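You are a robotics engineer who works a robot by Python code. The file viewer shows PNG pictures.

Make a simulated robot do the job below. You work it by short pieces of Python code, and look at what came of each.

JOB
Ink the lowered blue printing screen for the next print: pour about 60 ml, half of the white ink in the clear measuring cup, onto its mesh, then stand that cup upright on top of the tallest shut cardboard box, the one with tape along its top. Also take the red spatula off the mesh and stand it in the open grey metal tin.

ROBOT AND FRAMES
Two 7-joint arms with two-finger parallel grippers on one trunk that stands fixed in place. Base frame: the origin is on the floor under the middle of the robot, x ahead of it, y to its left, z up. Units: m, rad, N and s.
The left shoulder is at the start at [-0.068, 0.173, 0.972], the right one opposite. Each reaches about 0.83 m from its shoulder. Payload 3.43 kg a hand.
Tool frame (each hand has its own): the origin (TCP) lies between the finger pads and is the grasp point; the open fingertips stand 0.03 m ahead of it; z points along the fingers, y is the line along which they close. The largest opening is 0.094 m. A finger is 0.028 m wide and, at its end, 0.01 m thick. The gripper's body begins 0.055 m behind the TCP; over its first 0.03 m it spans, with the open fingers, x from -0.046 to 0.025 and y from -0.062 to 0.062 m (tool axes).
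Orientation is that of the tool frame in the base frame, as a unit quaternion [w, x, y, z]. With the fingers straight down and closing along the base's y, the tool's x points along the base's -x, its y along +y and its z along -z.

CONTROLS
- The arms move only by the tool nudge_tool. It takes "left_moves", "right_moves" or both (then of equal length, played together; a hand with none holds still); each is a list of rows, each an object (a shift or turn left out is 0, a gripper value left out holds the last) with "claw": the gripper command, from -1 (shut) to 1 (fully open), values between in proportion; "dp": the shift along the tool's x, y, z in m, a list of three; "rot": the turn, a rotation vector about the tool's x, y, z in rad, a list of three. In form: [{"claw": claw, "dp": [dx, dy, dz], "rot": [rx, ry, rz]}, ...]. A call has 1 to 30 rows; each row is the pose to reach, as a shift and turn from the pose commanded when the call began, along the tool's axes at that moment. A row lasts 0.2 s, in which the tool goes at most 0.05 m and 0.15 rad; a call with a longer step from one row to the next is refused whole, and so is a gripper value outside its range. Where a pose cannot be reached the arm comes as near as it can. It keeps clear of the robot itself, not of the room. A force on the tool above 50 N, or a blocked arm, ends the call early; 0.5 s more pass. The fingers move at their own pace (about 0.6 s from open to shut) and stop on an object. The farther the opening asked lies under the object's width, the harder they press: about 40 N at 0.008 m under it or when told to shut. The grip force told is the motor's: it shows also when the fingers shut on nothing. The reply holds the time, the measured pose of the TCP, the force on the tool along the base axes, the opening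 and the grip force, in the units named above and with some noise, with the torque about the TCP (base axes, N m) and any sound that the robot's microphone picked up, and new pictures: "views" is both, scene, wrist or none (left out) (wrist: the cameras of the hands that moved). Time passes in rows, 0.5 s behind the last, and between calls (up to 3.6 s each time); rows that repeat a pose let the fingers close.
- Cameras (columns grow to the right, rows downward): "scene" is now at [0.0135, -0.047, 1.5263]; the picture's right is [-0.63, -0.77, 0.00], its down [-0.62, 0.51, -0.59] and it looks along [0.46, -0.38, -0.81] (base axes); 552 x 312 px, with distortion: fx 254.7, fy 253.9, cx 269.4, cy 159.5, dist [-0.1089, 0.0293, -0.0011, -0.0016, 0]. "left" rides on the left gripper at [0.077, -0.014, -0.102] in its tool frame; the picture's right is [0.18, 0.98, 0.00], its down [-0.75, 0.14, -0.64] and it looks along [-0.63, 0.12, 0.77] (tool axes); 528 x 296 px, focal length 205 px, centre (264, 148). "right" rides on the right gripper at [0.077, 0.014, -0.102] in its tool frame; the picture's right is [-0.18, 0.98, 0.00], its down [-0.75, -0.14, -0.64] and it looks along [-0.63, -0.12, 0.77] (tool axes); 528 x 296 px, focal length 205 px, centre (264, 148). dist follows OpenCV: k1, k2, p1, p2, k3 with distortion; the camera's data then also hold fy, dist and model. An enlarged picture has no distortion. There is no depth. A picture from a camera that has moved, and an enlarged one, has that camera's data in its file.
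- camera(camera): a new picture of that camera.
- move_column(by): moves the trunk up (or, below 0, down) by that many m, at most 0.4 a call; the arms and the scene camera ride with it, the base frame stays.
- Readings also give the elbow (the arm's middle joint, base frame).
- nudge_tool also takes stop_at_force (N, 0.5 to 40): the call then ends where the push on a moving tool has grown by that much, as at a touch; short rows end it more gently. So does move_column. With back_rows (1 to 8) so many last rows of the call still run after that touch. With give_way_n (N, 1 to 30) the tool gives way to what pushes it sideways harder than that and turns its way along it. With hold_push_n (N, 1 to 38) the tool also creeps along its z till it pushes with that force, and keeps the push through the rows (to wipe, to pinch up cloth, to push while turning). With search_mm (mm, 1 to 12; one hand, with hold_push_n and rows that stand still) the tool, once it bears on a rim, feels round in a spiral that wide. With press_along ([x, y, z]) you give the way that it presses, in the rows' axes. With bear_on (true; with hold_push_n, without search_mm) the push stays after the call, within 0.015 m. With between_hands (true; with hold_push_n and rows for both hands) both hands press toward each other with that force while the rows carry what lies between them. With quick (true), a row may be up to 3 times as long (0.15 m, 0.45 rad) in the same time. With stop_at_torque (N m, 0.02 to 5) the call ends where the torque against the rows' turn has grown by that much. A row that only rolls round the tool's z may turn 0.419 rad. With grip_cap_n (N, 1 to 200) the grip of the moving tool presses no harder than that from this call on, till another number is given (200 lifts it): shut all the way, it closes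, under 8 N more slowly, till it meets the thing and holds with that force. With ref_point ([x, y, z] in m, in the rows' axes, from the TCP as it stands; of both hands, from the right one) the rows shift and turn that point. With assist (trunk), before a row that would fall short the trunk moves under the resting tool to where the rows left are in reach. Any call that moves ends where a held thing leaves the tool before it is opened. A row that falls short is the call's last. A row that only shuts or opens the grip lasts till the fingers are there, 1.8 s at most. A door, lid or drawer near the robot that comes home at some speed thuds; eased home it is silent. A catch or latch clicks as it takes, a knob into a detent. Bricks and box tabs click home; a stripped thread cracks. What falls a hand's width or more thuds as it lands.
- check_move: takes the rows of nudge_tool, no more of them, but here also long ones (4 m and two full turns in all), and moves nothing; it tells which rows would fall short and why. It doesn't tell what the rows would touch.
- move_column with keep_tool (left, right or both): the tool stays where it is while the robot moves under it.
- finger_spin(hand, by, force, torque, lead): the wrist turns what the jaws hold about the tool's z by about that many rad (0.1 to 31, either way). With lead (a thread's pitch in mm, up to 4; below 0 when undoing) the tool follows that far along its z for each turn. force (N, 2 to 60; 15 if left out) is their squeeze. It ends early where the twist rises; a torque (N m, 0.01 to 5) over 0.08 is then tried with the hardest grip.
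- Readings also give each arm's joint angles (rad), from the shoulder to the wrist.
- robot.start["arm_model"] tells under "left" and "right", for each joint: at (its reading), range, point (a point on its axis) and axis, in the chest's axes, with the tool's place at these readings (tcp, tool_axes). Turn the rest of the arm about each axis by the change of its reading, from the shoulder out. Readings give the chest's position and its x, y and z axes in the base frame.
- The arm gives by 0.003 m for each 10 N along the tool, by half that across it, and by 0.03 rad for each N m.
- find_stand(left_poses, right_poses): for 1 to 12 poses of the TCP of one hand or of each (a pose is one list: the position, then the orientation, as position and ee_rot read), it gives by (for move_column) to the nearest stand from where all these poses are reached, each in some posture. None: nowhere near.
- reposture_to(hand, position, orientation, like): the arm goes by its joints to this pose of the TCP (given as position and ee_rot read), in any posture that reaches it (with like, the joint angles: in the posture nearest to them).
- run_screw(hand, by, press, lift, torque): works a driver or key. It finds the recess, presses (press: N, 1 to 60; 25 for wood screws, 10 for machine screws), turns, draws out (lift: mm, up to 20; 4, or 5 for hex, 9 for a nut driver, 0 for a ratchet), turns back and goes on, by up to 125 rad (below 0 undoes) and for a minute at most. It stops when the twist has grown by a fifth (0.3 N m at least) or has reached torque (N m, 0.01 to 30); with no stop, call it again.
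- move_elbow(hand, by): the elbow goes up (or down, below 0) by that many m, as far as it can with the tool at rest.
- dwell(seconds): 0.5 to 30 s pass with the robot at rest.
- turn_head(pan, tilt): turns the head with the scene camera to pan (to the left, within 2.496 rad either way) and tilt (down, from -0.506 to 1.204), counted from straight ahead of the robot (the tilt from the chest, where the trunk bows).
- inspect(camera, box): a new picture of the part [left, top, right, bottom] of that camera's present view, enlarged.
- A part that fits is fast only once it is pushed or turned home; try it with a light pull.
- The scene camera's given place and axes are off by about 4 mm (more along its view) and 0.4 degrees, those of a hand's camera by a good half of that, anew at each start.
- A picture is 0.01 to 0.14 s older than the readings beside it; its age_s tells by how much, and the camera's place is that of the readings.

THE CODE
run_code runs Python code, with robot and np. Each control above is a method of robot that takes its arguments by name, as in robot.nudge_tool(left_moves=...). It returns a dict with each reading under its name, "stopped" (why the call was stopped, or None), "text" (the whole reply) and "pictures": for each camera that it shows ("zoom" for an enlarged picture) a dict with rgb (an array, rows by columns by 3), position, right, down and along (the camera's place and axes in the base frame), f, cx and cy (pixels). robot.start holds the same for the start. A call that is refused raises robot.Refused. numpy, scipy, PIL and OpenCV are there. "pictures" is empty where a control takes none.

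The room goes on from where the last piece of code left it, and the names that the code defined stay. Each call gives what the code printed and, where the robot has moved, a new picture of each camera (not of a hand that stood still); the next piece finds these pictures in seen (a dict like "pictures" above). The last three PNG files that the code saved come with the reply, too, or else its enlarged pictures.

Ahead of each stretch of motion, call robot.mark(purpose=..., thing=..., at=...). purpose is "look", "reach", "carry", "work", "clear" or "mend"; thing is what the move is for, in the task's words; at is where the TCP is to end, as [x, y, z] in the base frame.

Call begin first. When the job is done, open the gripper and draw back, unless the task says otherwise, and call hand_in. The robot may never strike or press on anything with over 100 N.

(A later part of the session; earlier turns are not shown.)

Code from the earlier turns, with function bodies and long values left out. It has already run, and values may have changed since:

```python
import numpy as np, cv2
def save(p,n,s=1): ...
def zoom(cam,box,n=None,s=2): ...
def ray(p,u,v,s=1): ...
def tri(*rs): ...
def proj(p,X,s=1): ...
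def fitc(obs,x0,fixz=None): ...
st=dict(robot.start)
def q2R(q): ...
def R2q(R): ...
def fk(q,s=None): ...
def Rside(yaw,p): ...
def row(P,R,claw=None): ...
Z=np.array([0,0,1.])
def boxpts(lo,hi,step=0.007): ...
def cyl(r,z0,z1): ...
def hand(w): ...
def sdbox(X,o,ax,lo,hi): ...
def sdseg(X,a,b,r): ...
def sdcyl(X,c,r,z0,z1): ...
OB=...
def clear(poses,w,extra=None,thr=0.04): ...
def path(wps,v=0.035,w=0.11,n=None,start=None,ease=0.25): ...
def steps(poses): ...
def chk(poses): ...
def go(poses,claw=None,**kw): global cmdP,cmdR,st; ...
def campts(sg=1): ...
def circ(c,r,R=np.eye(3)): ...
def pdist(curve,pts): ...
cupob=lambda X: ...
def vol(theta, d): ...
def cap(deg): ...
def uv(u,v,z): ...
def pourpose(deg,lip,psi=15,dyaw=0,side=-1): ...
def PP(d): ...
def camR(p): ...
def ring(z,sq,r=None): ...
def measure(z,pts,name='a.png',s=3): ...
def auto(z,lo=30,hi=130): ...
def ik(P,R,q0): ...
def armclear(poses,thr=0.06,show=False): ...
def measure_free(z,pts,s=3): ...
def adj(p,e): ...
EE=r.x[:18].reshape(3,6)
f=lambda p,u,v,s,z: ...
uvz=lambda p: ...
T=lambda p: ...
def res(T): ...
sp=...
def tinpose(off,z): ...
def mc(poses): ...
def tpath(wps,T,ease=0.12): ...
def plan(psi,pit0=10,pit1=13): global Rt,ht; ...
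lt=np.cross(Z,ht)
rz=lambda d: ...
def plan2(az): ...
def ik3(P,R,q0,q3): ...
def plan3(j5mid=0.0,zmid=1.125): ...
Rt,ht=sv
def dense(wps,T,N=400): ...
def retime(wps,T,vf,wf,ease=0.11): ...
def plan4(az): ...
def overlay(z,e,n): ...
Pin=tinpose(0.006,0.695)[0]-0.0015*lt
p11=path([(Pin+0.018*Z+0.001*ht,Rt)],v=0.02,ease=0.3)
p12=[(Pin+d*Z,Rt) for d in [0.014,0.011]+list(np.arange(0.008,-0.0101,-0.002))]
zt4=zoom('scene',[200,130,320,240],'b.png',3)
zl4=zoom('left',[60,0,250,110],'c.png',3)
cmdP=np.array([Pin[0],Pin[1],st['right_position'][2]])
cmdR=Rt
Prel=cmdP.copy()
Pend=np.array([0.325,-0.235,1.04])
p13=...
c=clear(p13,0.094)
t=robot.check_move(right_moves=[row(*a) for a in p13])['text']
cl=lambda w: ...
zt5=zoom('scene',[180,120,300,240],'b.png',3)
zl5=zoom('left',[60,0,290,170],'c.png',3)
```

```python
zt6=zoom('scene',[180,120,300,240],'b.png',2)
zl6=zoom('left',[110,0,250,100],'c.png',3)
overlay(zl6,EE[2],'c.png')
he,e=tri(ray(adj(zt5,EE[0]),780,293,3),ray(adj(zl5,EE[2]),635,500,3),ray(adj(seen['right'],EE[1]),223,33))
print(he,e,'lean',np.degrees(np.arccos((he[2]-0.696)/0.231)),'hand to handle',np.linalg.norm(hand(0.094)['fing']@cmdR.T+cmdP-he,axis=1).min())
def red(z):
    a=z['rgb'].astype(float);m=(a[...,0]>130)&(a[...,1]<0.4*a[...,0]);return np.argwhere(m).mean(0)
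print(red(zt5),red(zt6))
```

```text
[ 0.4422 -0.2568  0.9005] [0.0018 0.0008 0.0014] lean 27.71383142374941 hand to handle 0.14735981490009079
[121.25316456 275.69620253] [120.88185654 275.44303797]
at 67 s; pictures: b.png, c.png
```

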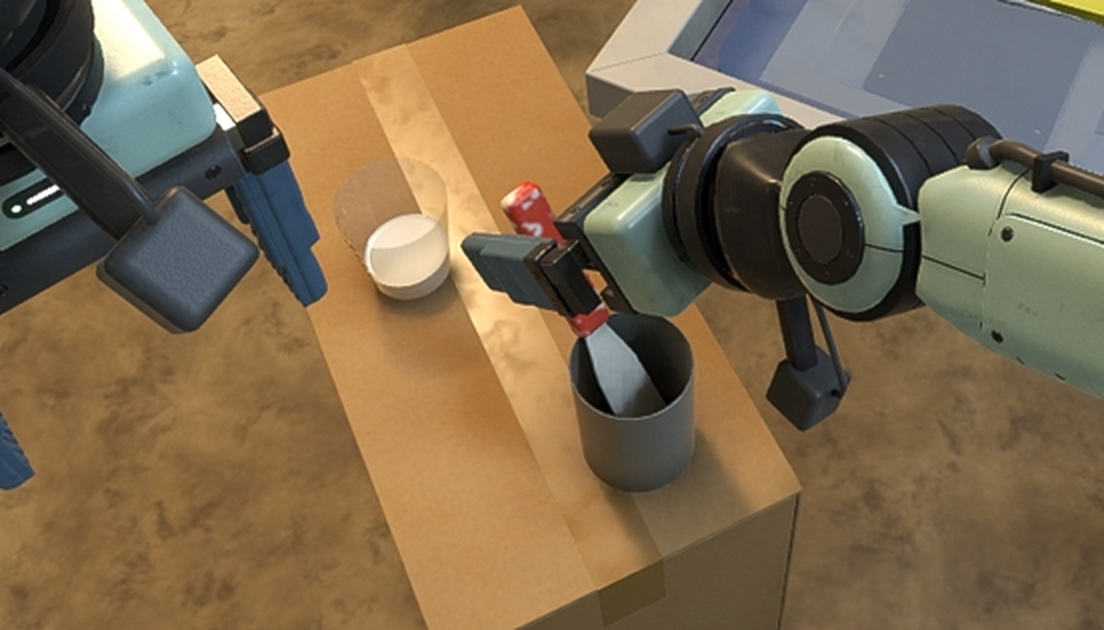

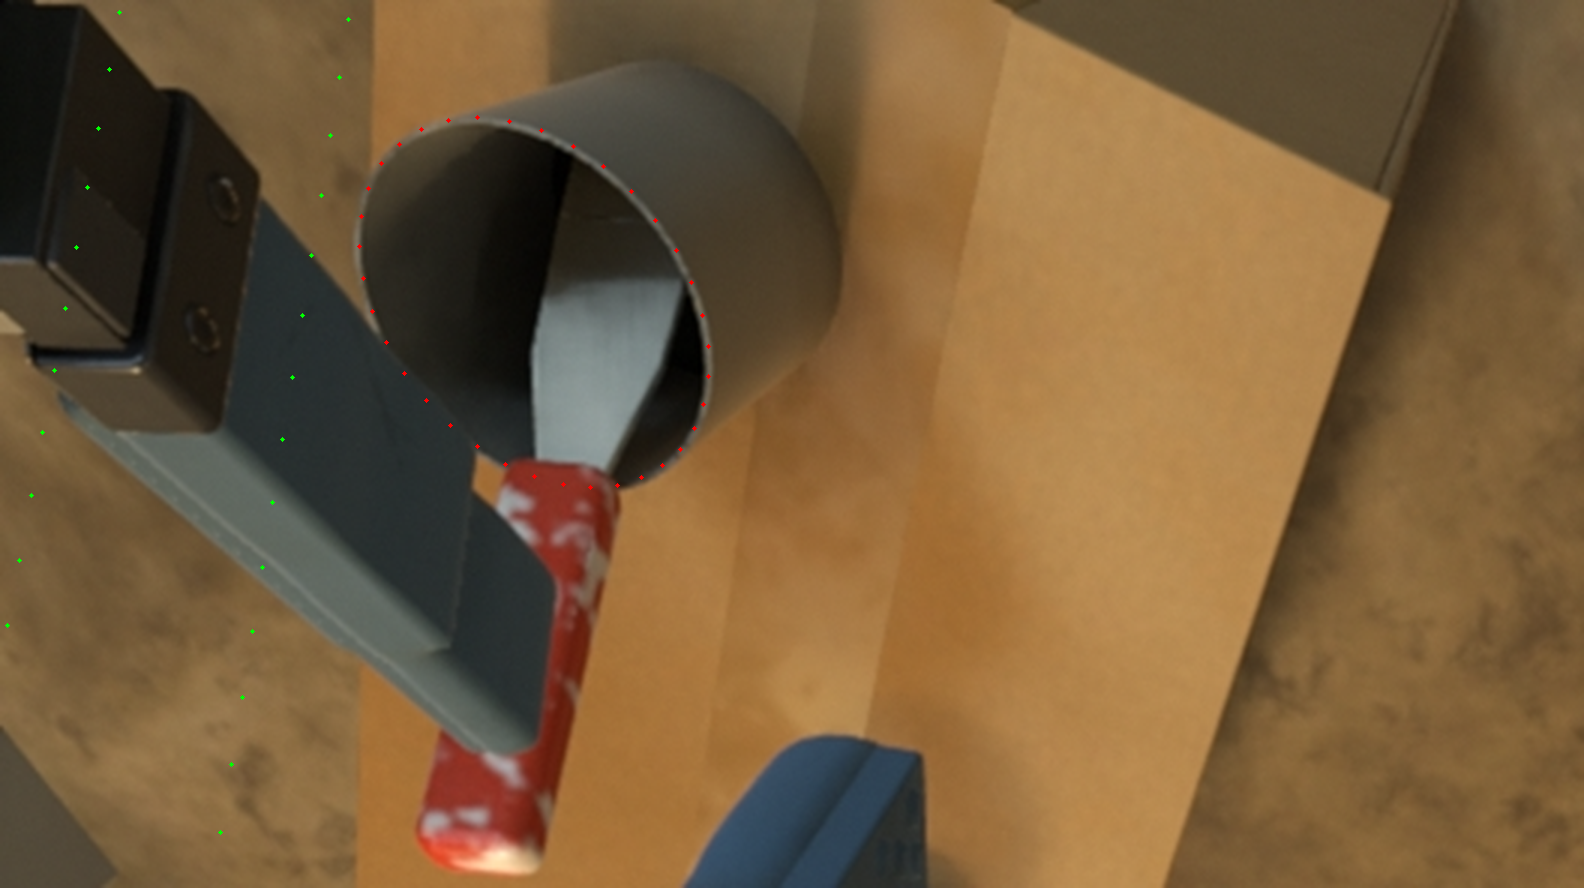

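Request:
hand_in()

```text
Handed in.
```

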